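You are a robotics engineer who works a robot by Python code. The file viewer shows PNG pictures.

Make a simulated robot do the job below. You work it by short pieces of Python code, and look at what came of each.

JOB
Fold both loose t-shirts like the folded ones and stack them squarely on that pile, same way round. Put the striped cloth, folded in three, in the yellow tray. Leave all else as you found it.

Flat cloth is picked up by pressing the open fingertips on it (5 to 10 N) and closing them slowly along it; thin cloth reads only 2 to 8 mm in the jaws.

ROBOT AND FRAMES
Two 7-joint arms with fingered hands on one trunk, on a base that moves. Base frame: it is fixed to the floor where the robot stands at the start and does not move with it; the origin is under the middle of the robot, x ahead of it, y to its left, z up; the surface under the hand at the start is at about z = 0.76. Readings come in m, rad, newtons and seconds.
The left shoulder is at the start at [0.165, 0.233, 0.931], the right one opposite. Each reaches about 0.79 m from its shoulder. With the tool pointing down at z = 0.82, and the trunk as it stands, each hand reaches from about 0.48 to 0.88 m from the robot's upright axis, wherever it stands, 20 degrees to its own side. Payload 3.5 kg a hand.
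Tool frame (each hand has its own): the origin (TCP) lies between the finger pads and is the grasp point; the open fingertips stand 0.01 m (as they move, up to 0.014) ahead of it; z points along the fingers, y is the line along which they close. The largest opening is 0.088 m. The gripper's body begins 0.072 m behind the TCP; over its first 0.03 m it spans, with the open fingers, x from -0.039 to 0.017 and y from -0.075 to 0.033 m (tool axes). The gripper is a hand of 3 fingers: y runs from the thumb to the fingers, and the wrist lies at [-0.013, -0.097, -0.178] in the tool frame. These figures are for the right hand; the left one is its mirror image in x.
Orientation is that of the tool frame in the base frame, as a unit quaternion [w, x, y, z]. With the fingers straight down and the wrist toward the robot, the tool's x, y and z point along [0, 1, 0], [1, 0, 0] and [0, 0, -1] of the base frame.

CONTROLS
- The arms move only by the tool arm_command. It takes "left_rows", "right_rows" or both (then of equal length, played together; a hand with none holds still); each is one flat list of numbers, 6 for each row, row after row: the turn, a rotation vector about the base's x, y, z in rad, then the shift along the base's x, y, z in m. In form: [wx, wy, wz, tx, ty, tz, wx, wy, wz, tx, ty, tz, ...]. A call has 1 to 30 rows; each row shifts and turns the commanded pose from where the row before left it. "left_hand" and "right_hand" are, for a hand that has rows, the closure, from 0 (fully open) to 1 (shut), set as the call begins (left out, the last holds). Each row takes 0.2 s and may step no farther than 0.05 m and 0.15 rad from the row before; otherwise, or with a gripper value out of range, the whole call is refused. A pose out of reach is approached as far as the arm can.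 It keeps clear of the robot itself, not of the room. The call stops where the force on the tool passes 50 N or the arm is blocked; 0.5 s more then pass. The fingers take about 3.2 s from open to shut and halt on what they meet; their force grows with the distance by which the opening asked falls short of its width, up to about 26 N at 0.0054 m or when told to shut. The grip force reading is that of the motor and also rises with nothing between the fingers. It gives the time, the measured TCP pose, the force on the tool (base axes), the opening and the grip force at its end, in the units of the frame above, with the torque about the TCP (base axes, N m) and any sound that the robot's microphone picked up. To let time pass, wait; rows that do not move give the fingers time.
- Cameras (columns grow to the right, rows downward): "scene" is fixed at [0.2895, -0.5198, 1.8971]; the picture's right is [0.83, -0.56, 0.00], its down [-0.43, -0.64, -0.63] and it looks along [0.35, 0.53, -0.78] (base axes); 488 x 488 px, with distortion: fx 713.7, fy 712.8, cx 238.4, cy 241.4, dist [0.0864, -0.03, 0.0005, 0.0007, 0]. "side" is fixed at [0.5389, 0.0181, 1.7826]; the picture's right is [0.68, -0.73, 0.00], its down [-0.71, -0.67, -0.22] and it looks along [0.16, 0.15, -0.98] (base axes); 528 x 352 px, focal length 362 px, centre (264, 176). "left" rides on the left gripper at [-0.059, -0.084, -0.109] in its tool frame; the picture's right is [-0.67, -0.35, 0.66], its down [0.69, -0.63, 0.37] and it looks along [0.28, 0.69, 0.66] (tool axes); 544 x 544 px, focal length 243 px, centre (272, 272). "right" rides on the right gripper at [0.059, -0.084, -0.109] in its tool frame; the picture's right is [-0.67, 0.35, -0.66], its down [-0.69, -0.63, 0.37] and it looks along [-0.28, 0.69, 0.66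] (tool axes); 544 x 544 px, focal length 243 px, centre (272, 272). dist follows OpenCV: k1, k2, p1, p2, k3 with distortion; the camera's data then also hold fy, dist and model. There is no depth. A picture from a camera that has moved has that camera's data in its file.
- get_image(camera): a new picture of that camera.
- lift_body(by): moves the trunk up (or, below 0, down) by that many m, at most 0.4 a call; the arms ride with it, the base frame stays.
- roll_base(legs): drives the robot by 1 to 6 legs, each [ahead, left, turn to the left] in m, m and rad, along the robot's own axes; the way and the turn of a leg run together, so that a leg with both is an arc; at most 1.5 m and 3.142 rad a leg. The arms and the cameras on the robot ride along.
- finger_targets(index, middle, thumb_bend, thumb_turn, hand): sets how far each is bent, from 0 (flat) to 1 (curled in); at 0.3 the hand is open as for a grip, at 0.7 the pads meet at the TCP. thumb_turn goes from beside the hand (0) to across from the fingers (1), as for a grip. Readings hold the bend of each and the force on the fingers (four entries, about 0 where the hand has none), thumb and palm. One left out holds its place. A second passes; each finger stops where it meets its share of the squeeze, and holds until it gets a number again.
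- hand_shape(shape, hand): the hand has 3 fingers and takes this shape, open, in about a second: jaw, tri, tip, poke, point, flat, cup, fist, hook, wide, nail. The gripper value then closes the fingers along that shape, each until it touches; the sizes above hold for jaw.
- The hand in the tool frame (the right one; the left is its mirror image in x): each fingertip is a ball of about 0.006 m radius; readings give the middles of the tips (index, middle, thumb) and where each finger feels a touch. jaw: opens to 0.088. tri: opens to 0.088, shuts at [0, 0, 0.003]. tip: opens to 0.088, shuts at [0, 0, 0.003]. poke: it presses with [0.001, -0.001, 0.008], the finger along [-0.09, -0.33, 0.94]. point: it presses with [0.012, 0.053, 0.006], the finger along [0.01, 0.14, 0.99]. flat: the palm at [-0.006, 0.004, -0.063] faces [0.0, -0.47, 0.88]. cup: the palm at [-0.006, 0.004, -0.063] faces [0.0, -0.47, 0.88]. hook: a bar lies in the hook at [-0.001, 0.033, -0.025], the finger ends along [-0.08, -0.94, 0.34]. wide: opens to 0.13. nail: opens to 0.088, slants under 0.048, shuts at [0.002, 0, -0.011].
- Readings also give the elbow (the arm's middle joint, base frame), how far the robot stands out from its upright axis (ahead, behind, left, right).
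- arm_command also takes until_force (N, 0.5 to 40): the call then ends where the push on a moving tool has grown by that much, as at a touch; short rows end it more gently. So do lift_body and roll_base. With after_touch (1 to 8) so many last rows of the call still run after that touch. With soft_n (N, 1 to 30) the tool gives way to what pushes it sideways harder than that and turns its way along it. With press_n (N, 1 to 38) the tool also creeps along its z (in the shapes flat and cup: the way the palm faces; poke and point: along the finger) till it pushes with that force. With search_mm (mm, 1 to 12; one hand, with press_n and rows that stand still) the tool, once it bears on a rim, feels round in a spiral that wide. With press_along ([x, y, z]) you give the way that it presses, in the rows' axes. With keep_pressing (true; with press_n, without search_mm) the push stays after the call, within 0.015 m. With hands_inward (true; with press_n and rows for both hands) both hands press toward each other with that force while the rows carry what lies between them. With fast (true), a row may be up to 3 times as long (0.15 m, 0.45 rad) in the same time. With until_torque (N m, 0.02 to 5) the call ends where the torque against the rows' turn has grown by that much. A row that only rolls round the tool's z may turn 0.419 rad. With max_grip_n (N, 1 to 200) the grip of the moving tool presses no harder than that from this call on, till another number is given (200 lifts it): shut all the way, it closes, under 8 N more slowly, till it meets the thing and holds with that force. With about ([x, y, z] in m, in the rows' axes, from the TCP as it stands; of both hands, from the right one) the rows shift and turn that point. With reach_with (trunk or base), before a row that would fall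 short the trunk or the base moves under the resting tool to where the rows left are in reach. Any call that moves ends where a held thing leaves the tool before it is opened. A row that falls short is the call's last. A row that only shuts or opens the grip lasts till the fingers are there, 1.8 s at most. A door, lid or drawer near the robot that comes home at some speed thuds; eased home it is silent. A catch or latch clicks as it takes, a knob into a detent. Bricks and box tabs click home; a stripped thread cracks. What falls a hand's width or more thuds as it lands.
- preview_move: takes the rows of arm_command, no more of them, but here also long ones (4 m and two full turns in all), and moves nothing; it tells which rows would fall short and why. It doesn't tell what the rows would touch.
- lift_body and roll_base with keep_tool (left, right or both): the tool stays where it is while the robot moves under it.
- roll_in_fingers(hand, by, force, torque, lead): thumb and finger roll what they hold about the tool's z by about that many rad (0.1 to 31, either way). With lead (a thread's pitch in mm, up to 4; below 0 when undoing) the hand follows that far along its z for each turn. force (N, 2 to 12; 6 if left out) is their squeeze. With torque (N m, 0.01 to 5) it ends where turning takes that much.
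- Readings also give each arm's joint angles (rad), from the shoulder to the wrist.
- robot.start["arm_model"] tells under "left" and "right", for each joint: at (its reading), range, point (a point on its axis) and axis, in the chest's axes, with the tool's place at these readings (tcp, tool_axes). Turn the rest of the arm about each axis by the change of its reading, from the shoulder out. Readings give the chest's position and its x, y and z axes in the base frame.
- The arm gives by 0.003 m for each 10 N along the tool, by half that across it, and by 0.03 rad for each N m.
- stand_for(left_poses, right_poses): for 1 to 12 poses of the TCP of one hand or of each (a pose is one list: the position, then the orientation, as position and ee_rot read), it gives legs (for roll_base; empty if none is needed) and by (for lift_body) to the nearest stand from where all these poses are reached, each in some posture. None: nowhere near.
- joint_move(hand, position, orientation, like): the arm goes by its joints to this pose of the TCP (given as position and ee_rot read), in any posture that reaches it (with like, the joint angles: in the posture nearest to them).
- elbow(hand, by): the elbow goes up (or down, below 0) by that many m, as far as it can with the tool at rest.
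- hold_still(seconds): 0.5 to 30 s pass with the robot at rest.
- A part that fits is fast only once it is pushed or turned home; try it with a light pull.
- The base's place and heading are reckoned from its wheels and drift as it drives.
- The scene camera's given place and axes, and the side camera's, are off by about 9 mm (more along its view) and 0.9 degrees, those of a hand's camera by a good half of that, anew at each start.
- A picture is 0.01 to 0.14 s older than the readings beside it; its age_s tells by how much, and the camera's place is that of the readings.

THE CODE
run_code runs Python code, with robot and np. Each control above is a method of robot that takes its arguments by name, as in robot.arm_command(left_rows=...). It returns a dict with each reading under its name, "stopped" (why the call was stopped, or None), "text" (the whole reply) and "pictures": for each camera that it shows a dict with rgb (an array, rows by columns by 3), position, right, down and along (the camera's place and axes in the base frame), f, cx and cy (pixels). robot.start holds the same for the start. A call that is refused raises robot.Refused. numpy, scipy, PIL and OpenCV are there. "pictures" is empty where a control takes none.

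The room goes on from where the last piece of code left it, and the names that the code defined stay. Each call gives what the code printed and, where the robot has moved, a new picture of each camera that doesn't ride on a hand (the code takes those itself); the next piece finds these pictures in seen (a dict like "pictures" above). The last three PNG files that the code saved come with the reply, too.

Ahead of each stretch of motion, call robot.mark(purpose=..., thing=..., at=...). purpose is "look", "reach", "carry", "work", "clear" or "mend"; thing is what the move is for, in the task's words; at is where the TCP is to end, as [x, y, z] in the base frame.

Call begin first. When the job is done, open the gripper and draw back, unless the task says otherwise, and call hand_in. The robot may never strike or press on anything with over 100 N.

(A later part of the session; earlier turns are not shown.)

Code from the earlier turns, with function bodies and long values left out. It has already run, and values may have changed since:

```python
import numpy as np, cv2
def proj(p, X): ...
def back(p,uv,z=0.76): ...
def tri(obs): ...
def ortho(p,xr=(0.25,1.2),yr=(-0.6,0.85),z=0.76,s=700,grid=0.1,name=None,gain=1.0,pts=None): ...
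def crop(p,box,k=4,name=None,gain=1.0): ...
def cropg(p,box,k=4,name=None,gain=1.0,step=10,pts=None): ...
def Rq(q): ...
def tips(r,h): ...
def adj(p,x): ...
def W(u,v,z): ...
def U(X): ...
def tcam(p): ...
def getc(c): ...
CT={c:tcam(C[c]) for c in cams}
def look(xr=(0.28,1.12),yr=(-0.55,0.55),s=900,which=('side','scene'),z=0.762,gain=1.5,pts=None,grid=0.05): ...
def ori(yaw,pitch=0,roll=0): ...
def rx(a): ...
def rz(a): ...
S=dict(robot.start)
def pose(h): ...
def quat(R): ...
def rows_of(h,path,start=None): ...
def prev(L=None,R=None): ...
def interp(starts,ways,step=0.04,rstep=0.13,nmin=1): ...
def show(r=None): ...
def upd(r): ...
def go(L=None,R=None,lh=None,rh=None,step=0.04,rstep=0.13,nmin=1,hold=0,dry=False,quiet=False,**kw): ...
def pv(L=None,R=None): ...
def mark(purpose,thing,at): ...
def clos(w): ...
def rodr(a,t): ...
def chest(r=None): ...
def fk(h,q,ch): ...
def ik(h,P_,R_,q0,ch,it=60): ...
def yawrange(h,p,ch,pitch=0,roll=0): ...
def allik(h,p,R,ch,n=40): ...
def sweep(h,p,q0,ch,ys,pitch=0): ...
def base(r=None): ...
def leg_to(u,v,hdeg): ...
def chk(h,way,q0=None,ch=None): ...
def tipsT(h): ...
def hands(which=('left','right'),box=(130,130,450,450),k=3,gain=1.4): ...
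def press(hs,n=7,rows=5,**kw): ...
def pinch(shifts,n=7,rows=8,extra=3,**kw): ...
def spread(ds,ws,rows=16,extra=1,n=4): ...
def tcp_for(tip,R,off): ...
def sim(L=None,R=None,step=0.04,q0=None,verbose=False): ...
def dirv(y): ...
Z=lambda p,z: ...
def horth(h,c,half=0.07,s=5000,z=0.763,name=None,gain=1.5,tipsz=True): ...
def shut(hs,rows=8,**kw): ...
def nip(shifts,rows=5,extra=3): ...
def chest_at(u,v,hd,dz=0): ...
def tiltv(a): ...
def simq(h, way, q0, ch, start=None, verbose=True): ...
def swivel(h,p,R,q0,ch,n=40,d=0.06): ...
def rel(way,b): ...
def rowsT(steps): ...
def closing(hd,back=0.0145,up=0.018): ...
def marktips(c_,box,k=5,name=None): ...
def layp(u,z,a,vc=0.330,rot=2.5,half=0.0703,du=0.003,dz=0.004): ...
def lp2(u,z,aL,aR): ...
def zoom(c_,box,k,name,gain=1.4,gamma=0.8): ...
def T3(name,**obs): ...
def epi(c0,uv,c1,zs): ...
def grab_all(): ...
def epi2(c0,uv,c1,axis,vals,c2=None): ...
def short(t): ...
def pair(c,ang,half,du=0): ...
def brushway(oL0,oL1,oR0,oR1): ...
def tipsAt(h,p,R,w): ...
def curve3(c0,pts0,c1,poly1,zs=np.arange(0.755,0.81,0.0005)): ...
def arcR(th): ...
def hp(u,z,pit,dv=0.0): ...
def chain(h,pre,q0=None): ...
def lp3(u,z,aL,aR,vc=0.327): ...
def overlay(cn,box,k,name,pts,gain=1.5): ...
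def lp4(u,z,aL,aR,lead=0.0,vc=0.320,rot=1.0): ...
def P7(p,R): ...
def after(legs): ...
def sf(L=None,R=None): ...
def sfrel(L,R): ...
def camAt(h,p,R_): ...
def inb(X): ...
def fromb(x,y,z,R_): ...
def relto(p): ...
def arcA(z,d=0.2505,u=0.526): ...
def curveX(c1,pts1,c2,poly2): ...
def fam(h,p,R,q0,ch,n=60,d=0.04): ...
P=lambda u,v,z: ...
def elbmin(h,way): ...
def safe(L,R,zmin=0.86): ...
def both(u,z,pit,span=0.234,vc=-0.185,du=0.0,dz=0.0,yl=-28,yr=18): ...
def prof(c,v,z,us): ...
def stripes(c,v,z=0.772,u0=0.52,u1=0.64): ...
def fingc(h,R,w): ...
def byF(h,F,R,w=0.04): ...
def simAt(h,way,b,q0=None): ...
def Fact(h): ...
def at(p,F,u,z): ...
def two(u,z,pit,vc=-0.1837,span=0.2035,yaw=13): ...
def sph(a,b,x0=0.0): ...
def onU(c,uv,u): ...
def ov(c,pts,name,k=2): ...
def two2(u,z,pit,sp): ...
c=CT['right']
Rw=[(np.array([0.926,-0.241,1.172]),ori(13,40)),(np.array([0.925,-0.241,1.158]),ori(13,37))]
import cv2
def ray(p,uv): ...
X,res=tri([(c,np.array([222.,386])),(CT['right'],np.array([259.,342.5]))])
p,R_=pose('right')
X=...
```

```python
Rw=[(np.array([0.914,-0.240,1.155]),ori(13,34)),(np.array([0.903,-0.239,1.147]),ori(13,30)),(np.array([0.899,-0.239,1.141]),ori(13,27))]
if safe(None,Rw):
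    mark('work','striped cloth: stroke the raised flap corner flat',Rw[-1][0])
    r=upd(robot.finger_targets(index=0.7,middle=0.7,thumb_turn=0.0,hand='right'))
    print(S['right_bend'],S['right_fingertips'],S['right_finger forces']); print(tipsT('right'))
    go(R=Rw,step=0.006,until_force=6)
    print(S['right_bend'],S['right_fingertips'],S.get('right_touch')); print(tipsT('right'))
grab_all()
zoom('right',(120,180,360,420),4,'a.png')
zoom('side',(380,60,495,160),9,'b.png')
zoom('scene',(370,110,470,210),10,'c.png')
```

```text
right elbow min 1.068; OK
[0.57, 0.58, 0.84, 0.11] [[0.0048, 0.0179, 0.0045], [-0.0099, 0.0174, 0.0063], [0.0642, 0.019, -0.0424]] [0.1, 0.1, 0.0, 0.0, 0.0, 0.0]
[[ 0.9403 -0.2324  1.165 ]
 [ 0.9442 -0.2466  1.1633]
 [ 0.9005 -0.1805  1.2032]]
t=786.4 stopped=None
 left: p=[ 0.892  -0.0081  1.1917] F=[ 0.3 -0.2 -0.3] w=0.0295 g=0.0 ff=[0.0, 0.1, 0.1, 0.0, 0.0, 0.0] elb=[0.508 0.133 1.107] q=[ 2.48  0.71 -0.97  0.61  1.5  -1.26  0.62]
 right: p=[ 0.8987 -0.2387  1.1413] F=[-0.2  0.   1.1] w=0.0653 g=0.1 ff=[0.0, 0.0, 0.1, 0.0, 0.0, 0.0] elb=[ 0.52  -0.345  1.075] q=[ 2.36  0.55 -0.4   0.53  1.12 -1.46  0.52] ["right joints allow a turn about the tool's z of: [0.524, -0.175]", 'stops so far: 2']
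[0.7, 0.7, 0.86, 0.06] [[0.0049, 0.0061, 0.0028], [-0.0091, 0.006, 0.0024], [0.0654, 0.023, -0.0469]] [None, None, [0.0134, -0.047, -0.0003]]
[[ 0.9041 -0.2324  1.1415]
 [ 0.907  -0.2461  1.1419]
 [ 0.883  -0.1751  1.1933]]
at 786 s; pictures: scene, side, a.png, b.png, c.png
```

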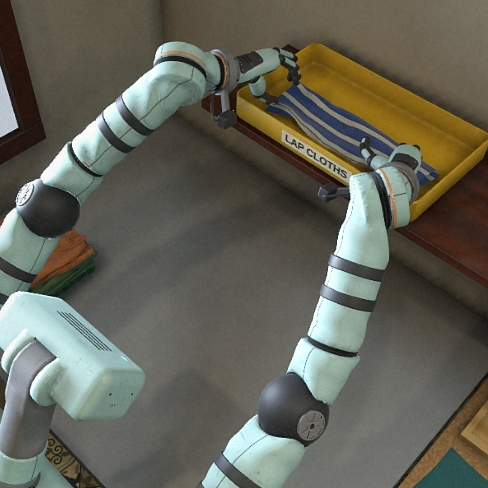

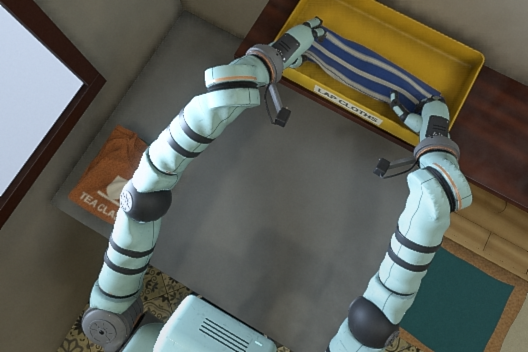

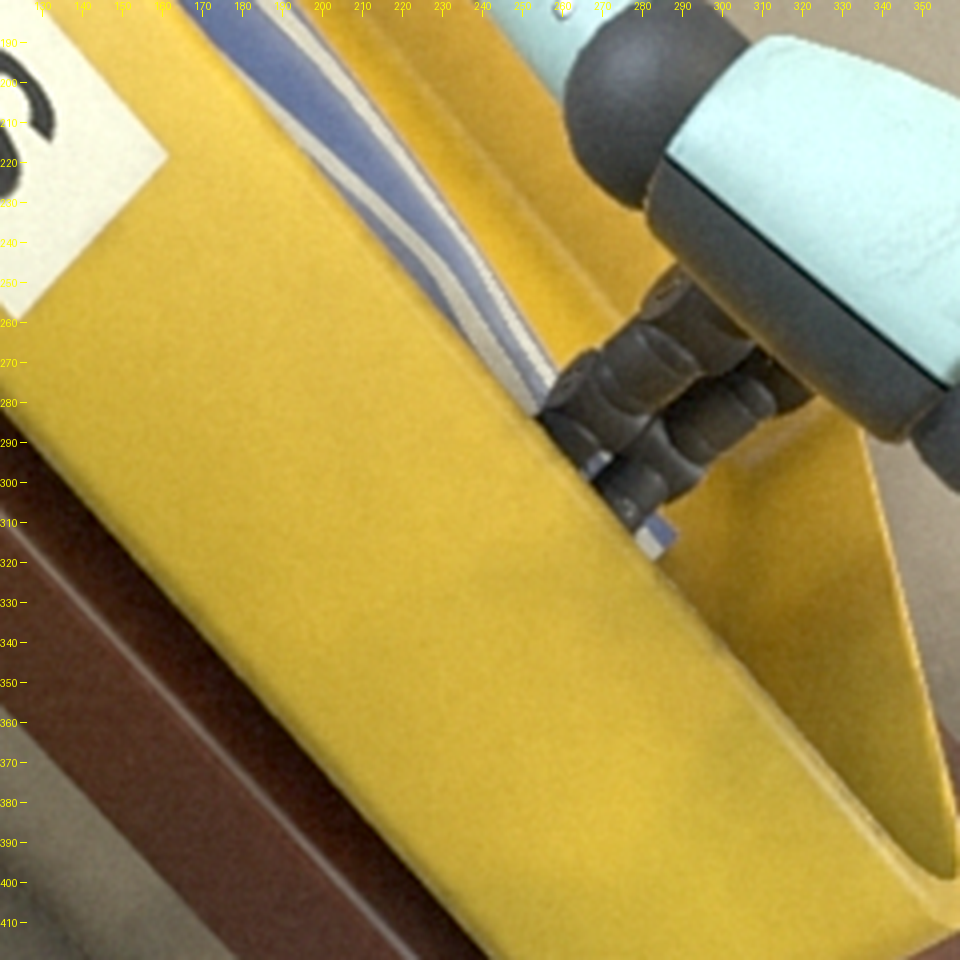

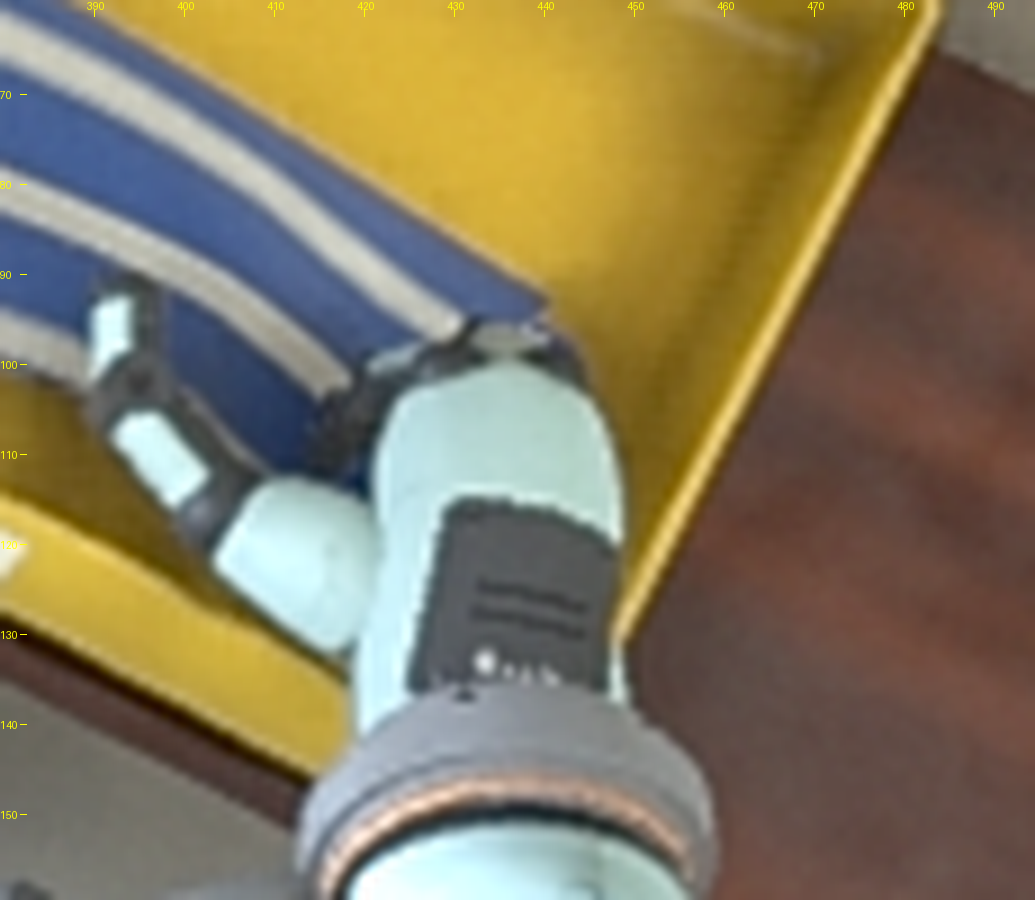

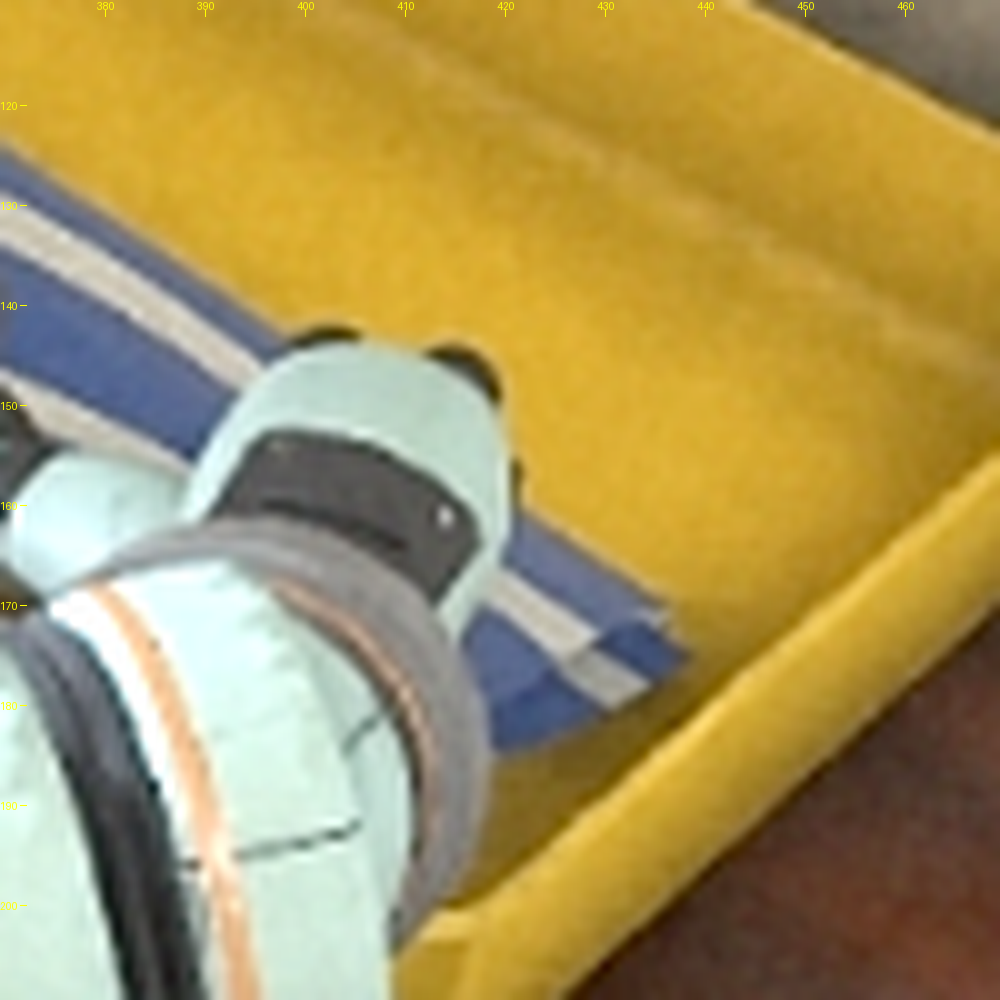

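```python
Rw=[(np.array([0.899,-0.239,1.1335]),ori(13,26))]
if safe(None,Rw):
    mark('work','striped cloth: press the flap flat',Rw[-1][0])
    go(R=Rw,step=0.003,until_force=5,hold=2)
    print(S['right_finger forces'],S.get('right_touch')); print(tipsT('right'))
grab_all()
zoom('right',(120,180,360,420),4,'a.png')
zoom('side',(330,40,495,160),6,'b.png')
zoom('left',(380,30,544,250),5,'c.png')
```

```text
right elbow min 1.074; OK
t=787.6 stopped=None
 left: p=[ 0.8914 -0.0078  1.1919] F=[-0.  -0.1 -0.4] w=0.0295 g=0.1 ff=[0.1, 0.0, 0.1, 0.0, 0.1, 0.1] elb=[0.508 0.133 1.107] q=[ 2.48  0.71 -0.97  0.61  1.5  -1.26  0.62]
 right: p=[ 0.8986 -0.2392  1.1355] F=[-0.3  0.7  5.1] w=0.0653 g=0.0 ff=[0.1, 0.1, 0.0, 0.1, 0.1, 0.1] elb=[ 0.522 -0.348  1.071] q=[ 2.34  0.55 -0.39  0.55  1.12 -1.48  0.53] ["right joints allow a turn about the tool's z of: [0.524, -0.175]", 'stops so far: 2']
[0.1, 0.1, 0.0, 0.1, 0.1, 0.1] [None, None, [0.0134, -0.047, -0.0003]]
[[ 0.904  -0.2329  1.1357]
 [ 0.9069 -0.2466  1.136 ]
 [ 0.8835 -0.1755  1.1877]]
at 788 s; pictures: scene, side, a.png, b.png, c.png
```

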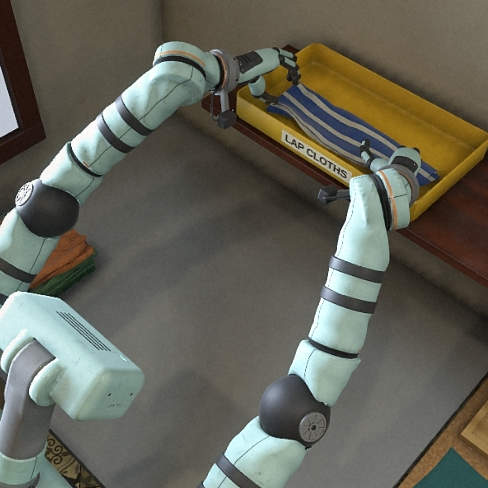

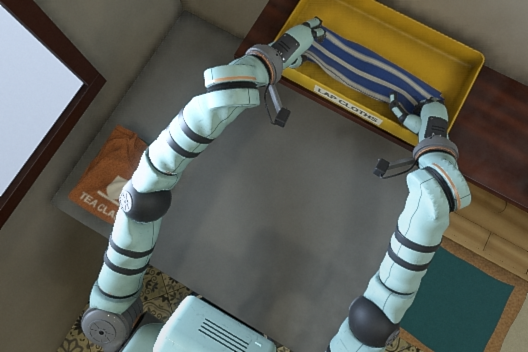

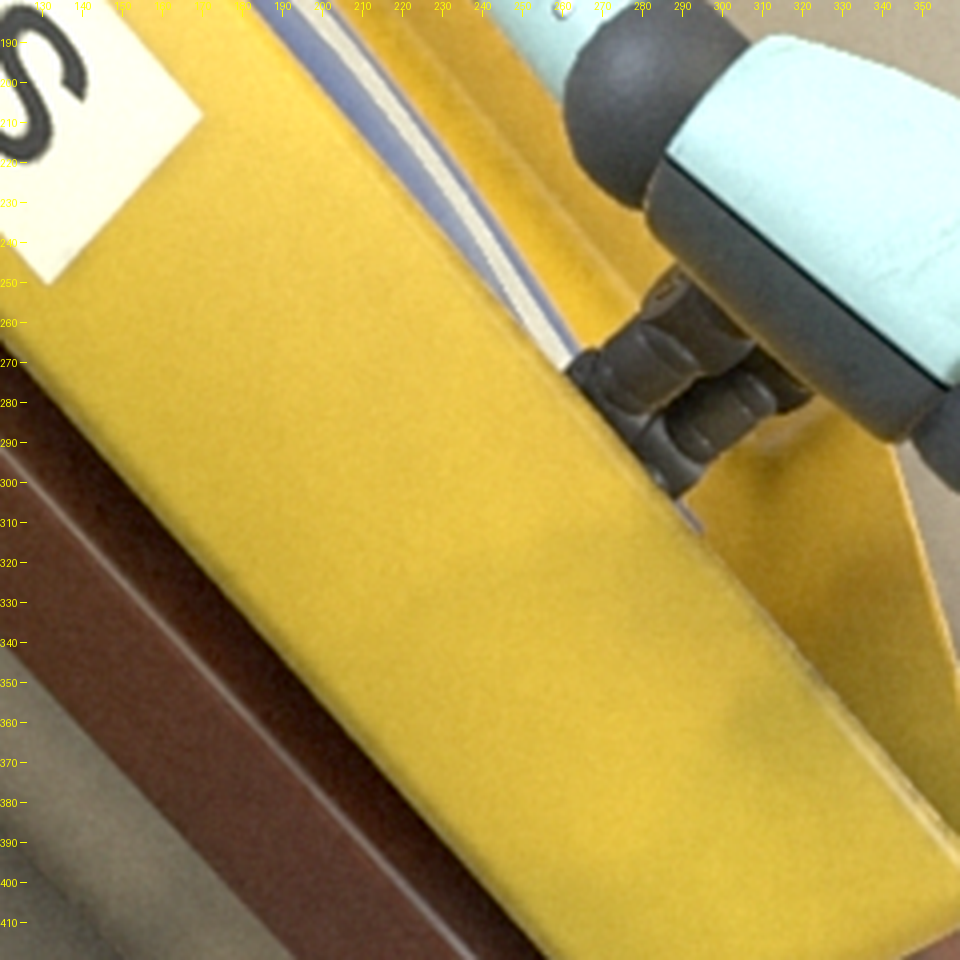

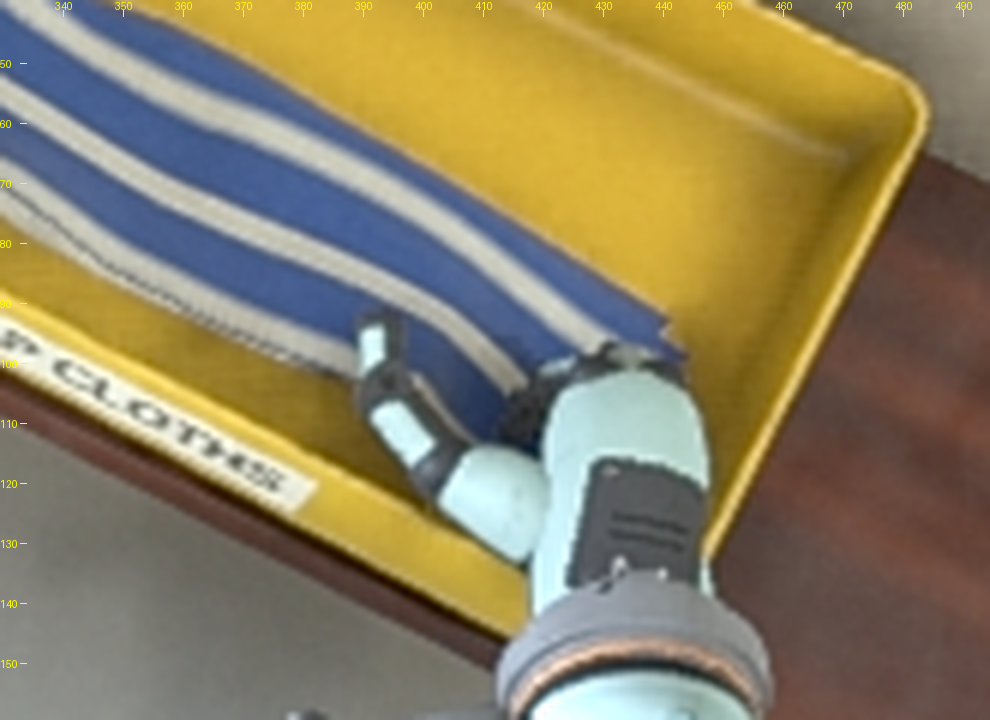

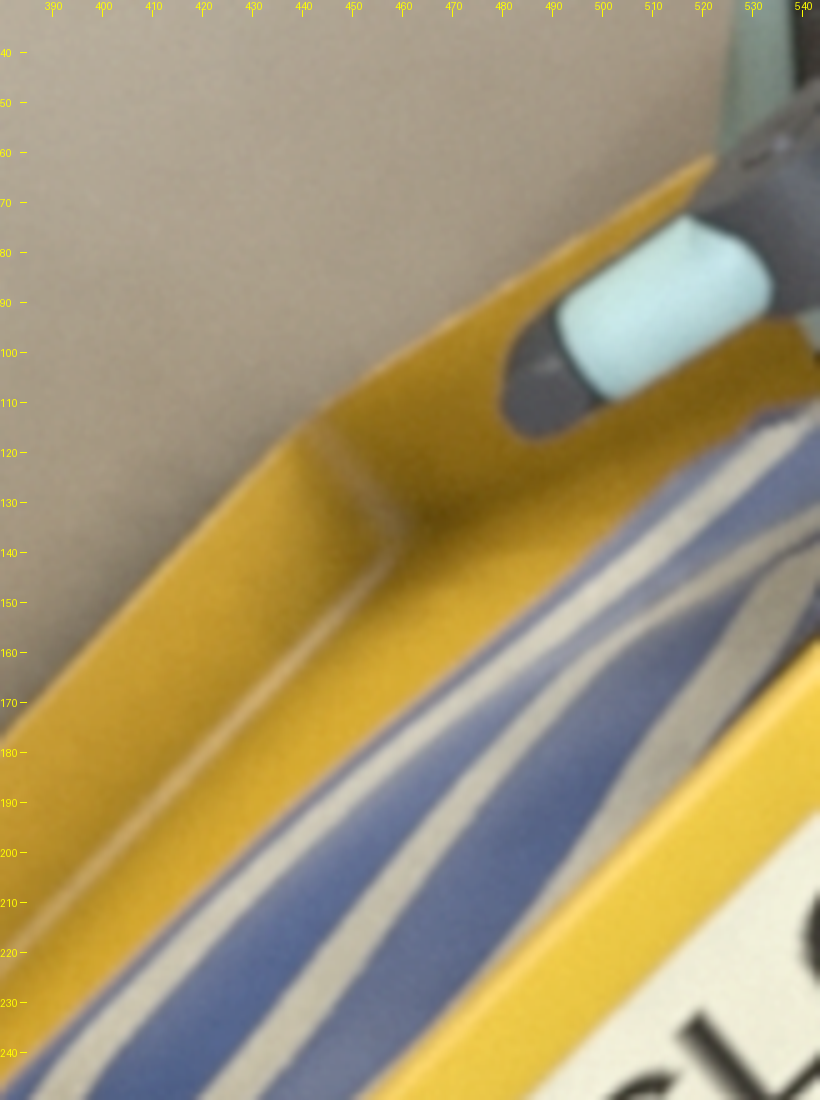

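```python
Rw=[(np.array([0.898,-0.239,1.150]),ori(13,28)),(np.array([0.897,-0.237,1.180]),ori(13,33))]
if safe(None,Rw):
    mark('clear','striped cloth',Rw[-1][0])
    go(R=Rw,step=0.012)
    print(tipsT('right'))
grab_all()
zoom('right',(100,200,340,440),4,'a.png')
zoom('side',(330,40,495,160),6,'b.png')
zoom('left',(380,30,544,250),5,'c.png')
```

```text
right elbow min 1.075; OK
t=789.2 stopped=None
 left: p=[ 0.8921 -0.0081  1.1916] F=[ 0.5 -0.3 -0.4] w=0.0295 g=0.0 ff=[0.0, 0.0, 0.1, 0.0, 0.0, 0.0] elb=[0.508 0.133 1.107] q=[ 2.48  0.71 -0.97  0.61  1.5  -1.26  0.62]
 right: p=[ 0.8973 -0.2371  1.1782] F=[-0.8 -0.1  0.1] w=0.0653 g=0.0 ff=[0.1, 0.1, 0.0, 0.0, 0.1, 0.0] elb=[ 0.513 -0.343  1.089] q=[ 2.4   0.55 -0.4   0.5   1.07 -1.38  0.49] ["right joints allow a turn about the tool's z of: [0.524, -0.175]", 'stops so far: 2']
[[ 0.9028 -0.2308  1.1791]
 [ 0.9055 -0.2446  1.1794]
 [ 0.8773 -0.1746  1.2301]]
at 789 s; pictures: scene, side, a.png, b.png, c.png
```

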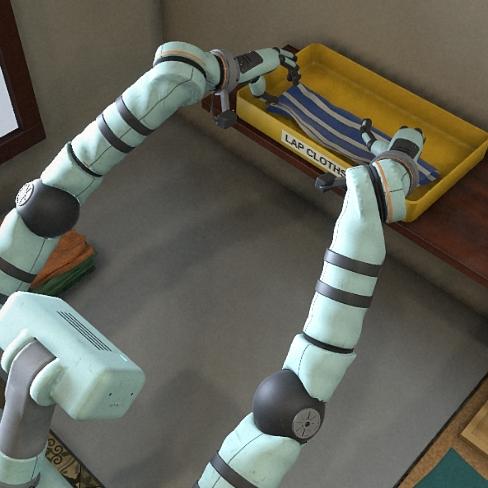

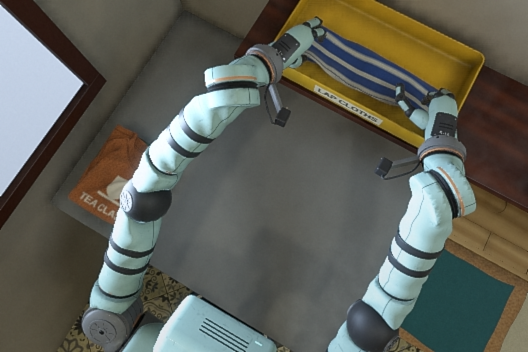

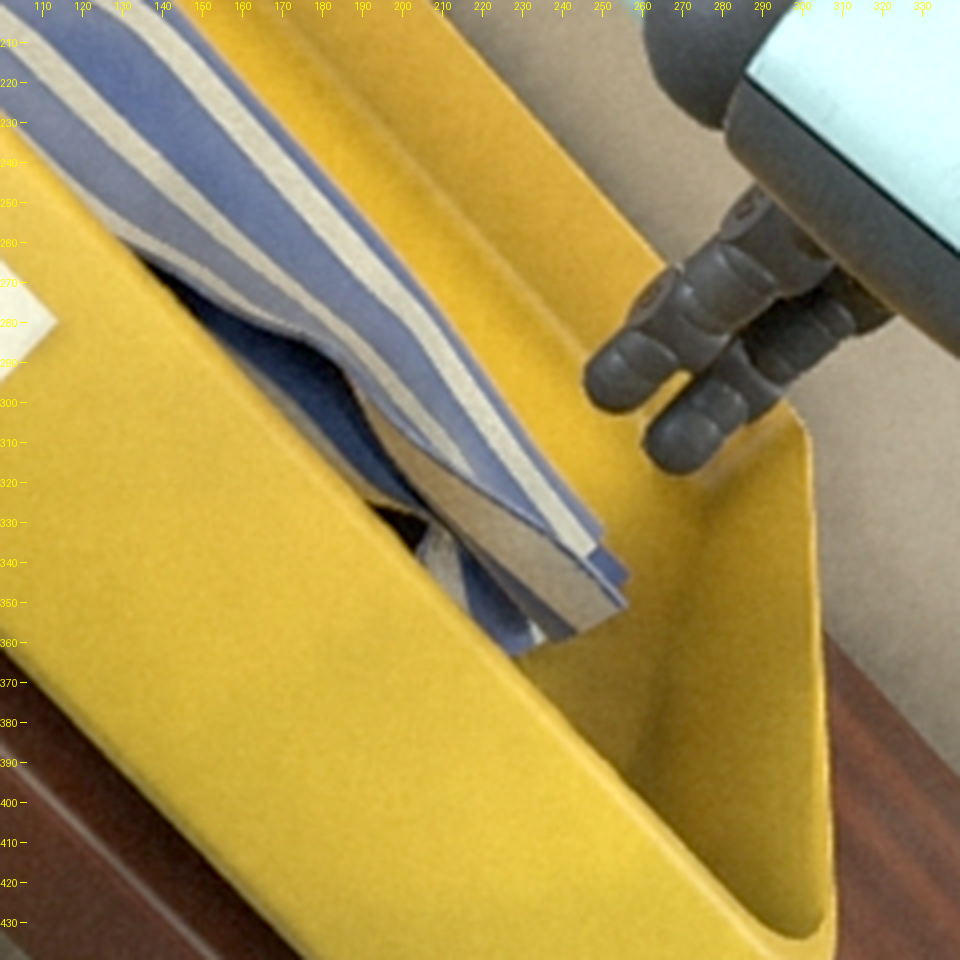

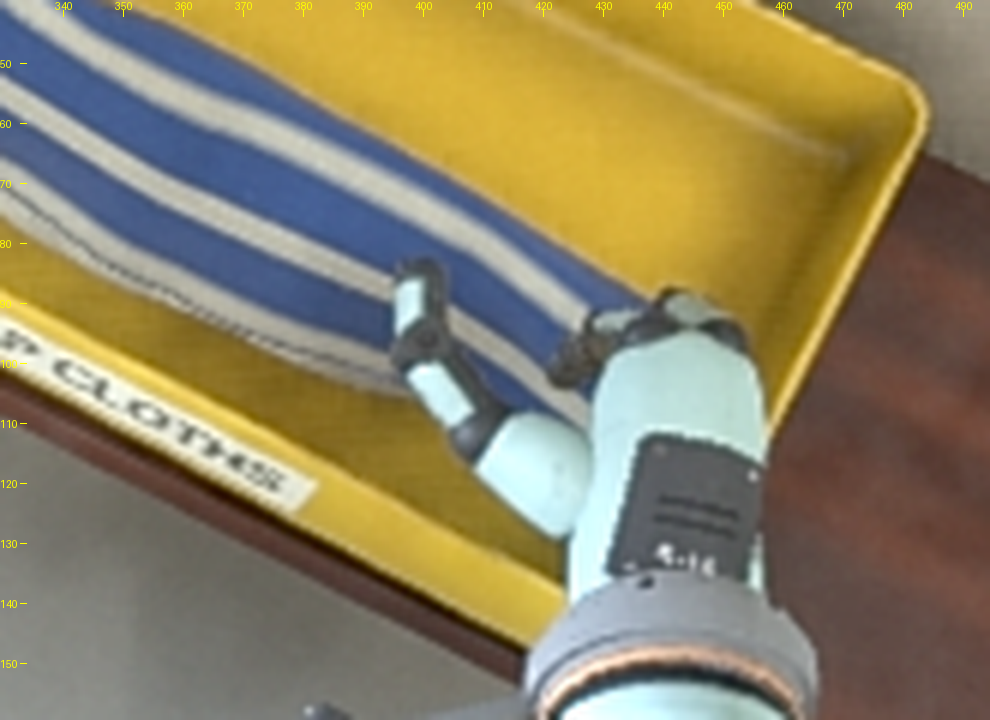

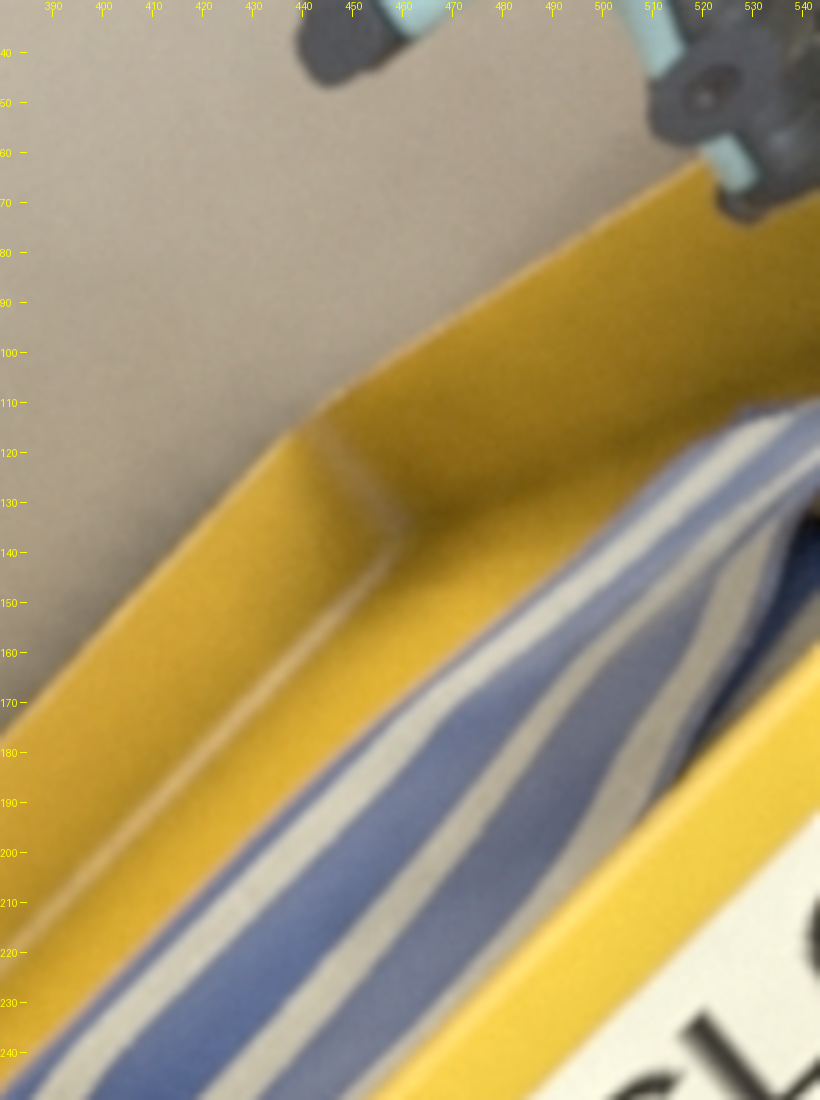

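```python
c=CT['right']
for nm,px in dict(corner=(256,351),stripe=(244,357),edgehump=(183,288),edgemid=(205,312),archtop=(206,329),edgeleft=(150,268)).items():
    o=c['position']; d=ray(c,px)
    print(nm,[np.round(o+d*(u-o[0])/d[0],3).tolist() for u in (0.885,0.895,0.905,0.915)])
zoom('scene',(330,100,470,210),7,'a.png')
zoom('right',(160,260,280,380),9,'b.png',gain=1.8)
```

```text
corner [[0.885, -0.253, 1.166], [0.895, -0.256, 1.161], [0.905, -0.259, 1.156], [0.915, -0.261, 1.151]]
stripe [[0.885, -0.251, 1.158], [0.895, -0.254, 1.153], [0.905, -0.257, 1.147], [0.915, -0.26, 1.142]]
edgehump [[0.885, -0.201, 1.16], [0.895, -0.2, 1.154], [0.905, -0.199, 1.149], [0.915, -0.197, 1.143]]
edgemid [[0.885, -0.219, 1.159], [0.895, -0.219, 1.154], [0.905, -0.219, 1.149], [0.915, -0.219, 1.143]]
archtop [[0.885, -0.226, 1.153], [0.895, -0.227, 1.147], [0.905, -0.227, 1.141], [0.915, -0.228, 1.135]]
edgeleft [[0.885, -0.182, 1.154], [0.895, -0.179, 1.148], [0.905, -0.176, 1.142], [0.915, -0.173, 1.136]]
at 789 s; pictures: a.png, b.png
```

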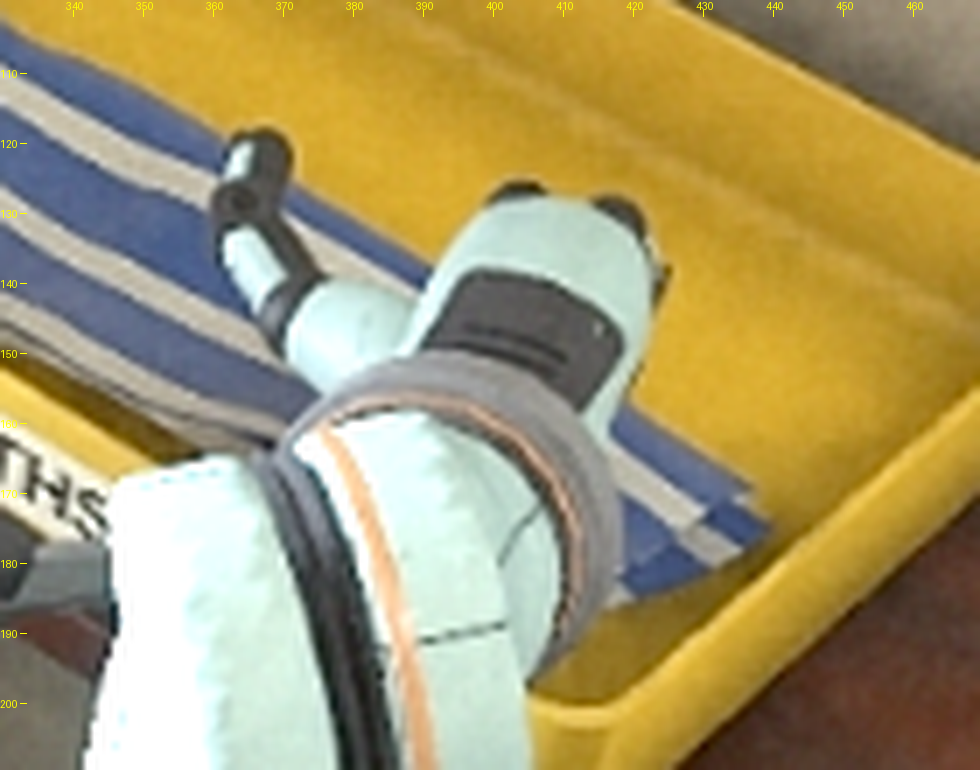

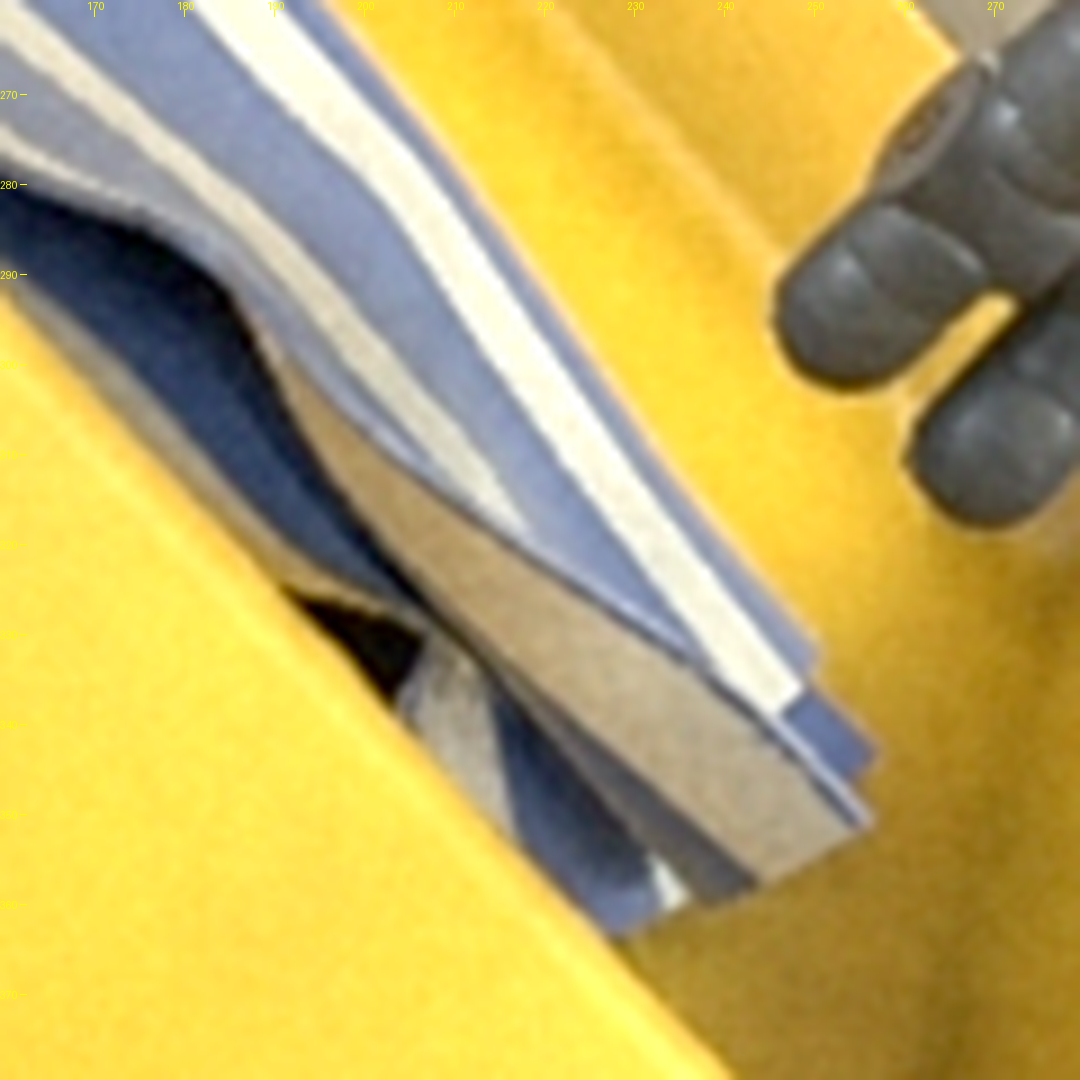

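```python
Rw=[(np.array([0.902,-0.208,1.167]),ori(13,32)),(np.array([0.897,-0.208,1.150]),ori(13,28)),(np.array([0.892,-0.208,1.1355]),ori(13,26))]
R2=[(np.array([0.893,-0.208,1.155]),ori(13,28)),(np.array([0.898,-0.241,1.176]),ori(13,33))]
if safe(None,Rw+R2):
    mark('work','striped cloth: pat the hump in the edge flat',Rw[-1][0])
    go(R=Rw[:1],step=0.015,quiet=True)
    r=go(R=Rw[1:],step=0.006,until_force=6,hold=2)
    print(tipsT('right'))
    grab_all(); zoom('side',(330,40,495,160),6,'b.png')
    mark('work','striped cloth: on to the flap corner',R2[-1][0])
    go(R=R2,step=0.015)
grab_all()
zoom('right',(100,200,340,440),4,'a.png')
zoom('left',(380,30,544,250),5,'c.png')
```

```text
right elbow min 1.074; OK
t=792.1 stopped=None
 left: p=[ 0.8918 -0.008   1.1919] F=[-0.1 -0.2  0.7] w=0.0295 g=0.1 ff=[0.0, 0.0, 0.0, 0.0, 0.1, 0.0] elb=[0.508 0.133 1.107] q=[ 2.48  0.71 -0.97  0.61  1.5  -1.26  0.62]
 right: p=[ 0.8921 -0.208   1.1358] F=[-0.1  0.2  1.9] w=0.0653 g=0.0 ff=[0.0, 0.0, 0.1, 0.1, 0.0, 0.0] elb=[ 0.52  -0.33   1.073] q=[ 2.36  0.49 -0.39  0.55  1.08 -1.5   0.59] ["right joints allow a turn about the tool's z of: [0.524, -0.175]", 'stops so far: 2']
[[ 0.8975 -0.2017  1.1359]
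 [ 0.9004 -0.2154  1.1362]
 [ 0.8779 -0.1442  1.1881]]
t=793.8 stopped=None
 left: p=[ 0.8917 -0.0079  1.192 ] F=[-0.2  0.9 -0.3] w=0.0295 g=0.0 ff=[0.0, 0.0, 0.1, 0.0, 0.1, 0.0] elb=[0.508 0.133 1.107] q=[ 2.48  0.71 -0.97  0.61  1.5  -1.26  0.62]
 right: p=[ 0.8975 -0.2409  1.1761] F=[-0.5  1.2  0.6] w=0.0653 g=0.0 ff=[0.0, 0.0, 0.1, 0.1, 0.1, 0.1] elb=[ 0.518 -0.35   1.079] q=[ 2.37  0.56 -0.37  0.57  1.06 -1.39  0.5 ] ["right joints allow a turn about the tool's z of: [0.524, -0.175]", 'stops so far: 2']
at 794 s; pictures: scene, side, b.png, a.png, c.png
```

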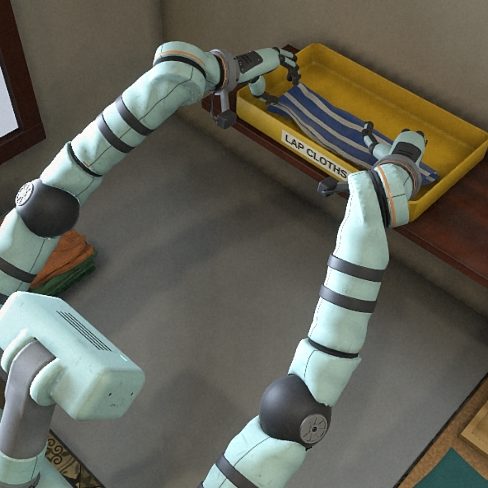

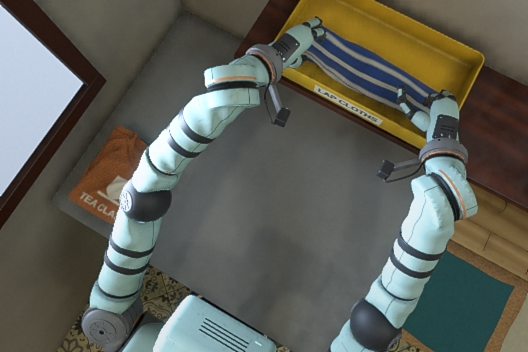

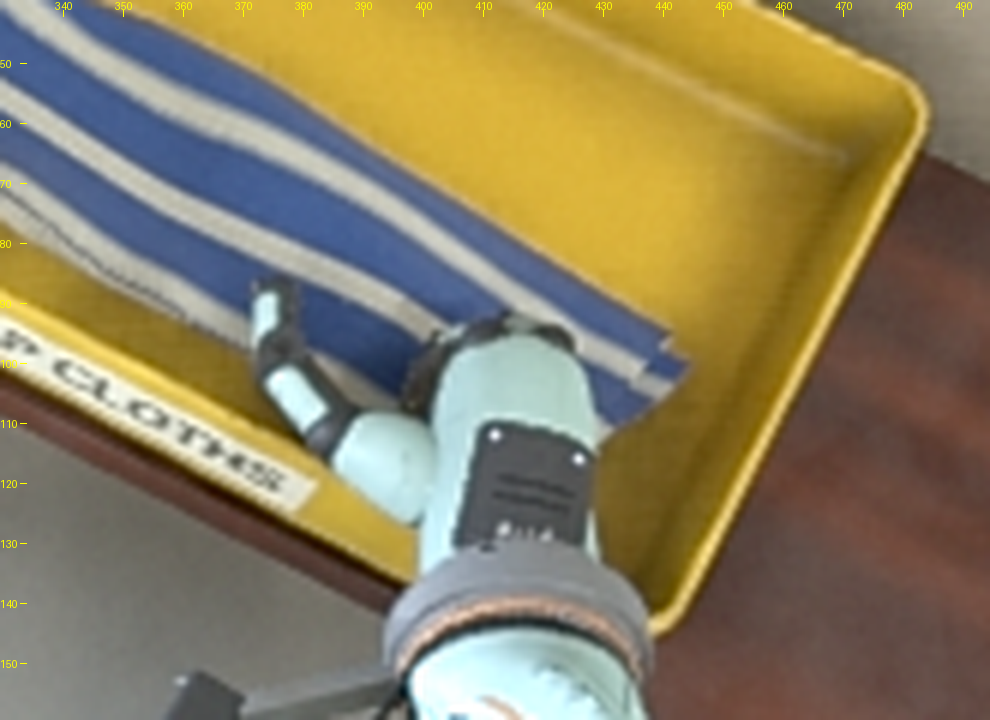

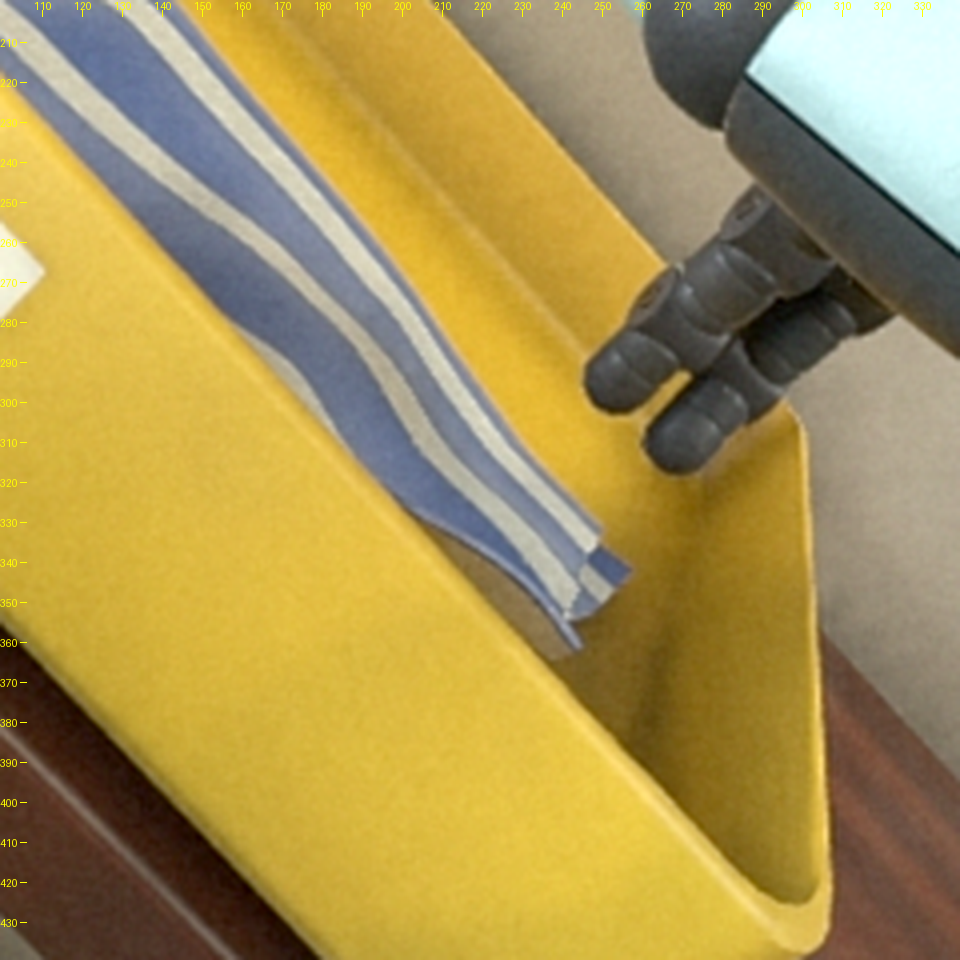

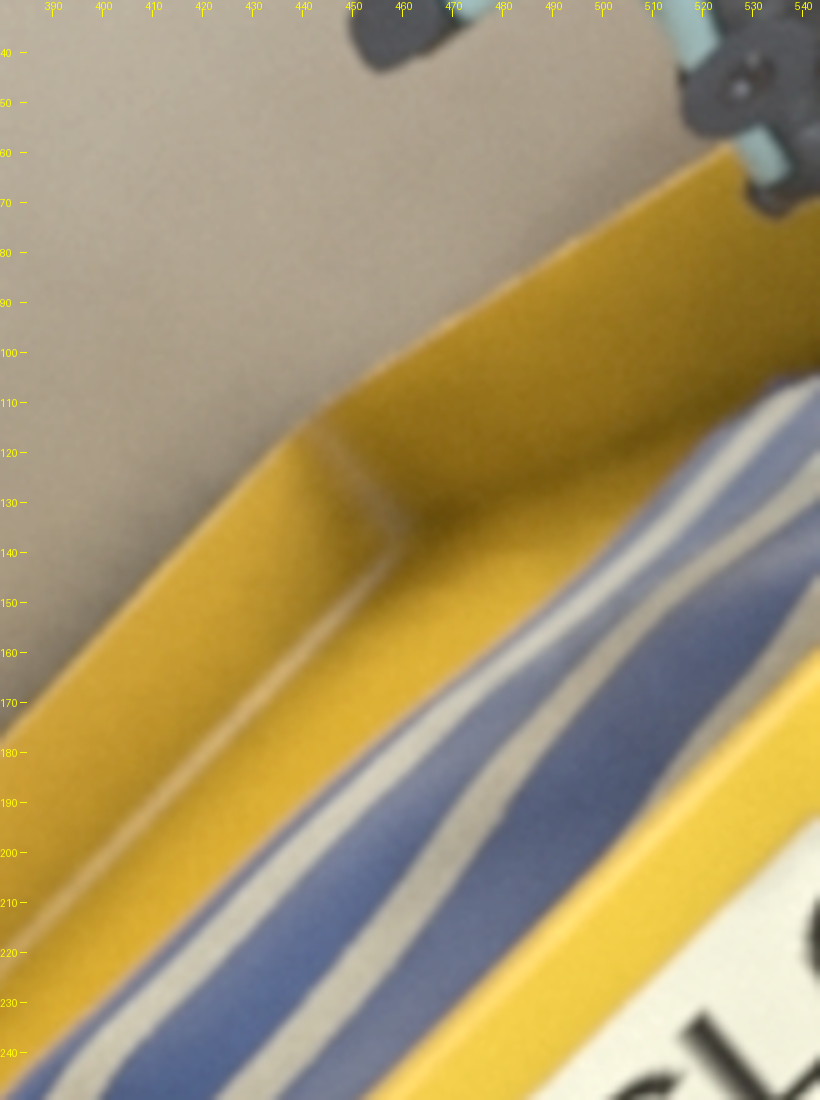

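```python
c=CT['right']
for nm,px in dict(corner=(245,362),edgemid=(222,338),edgeleft=(203,326)).items():
    o=c['position']; d=ray(c,px)
    print(nm,[np.round(o+d*(u-o[0])/d[0],3).tolist() for u in (0.875,0.885,0.895,0.905)])
zoom('side',(330,40,495,160),6,'b.png')
zoom('scene',(330,100,470,210),7,'a.png')
```

```text
corner [[0.875, -0.254, 1.16], [0.885, -0.257, 1.155], [0.895, -0.26, 1.149], [0.905, -0.263, 1.144]]
edgemid [[0.875, -0.238, 1.16], [0.885, -0.239, 1.154], [0.895, -0.241, 1.149], [0.905, -0.242, 1.143]]
edgeleft [[0.875, -0.227, 1.157], [0.885, -0.227, 1.151], [0.895, -0.228, 1.145], [0.905, -0.228, 1.139]]
at 794 s; pictures: b.png, a.png
```

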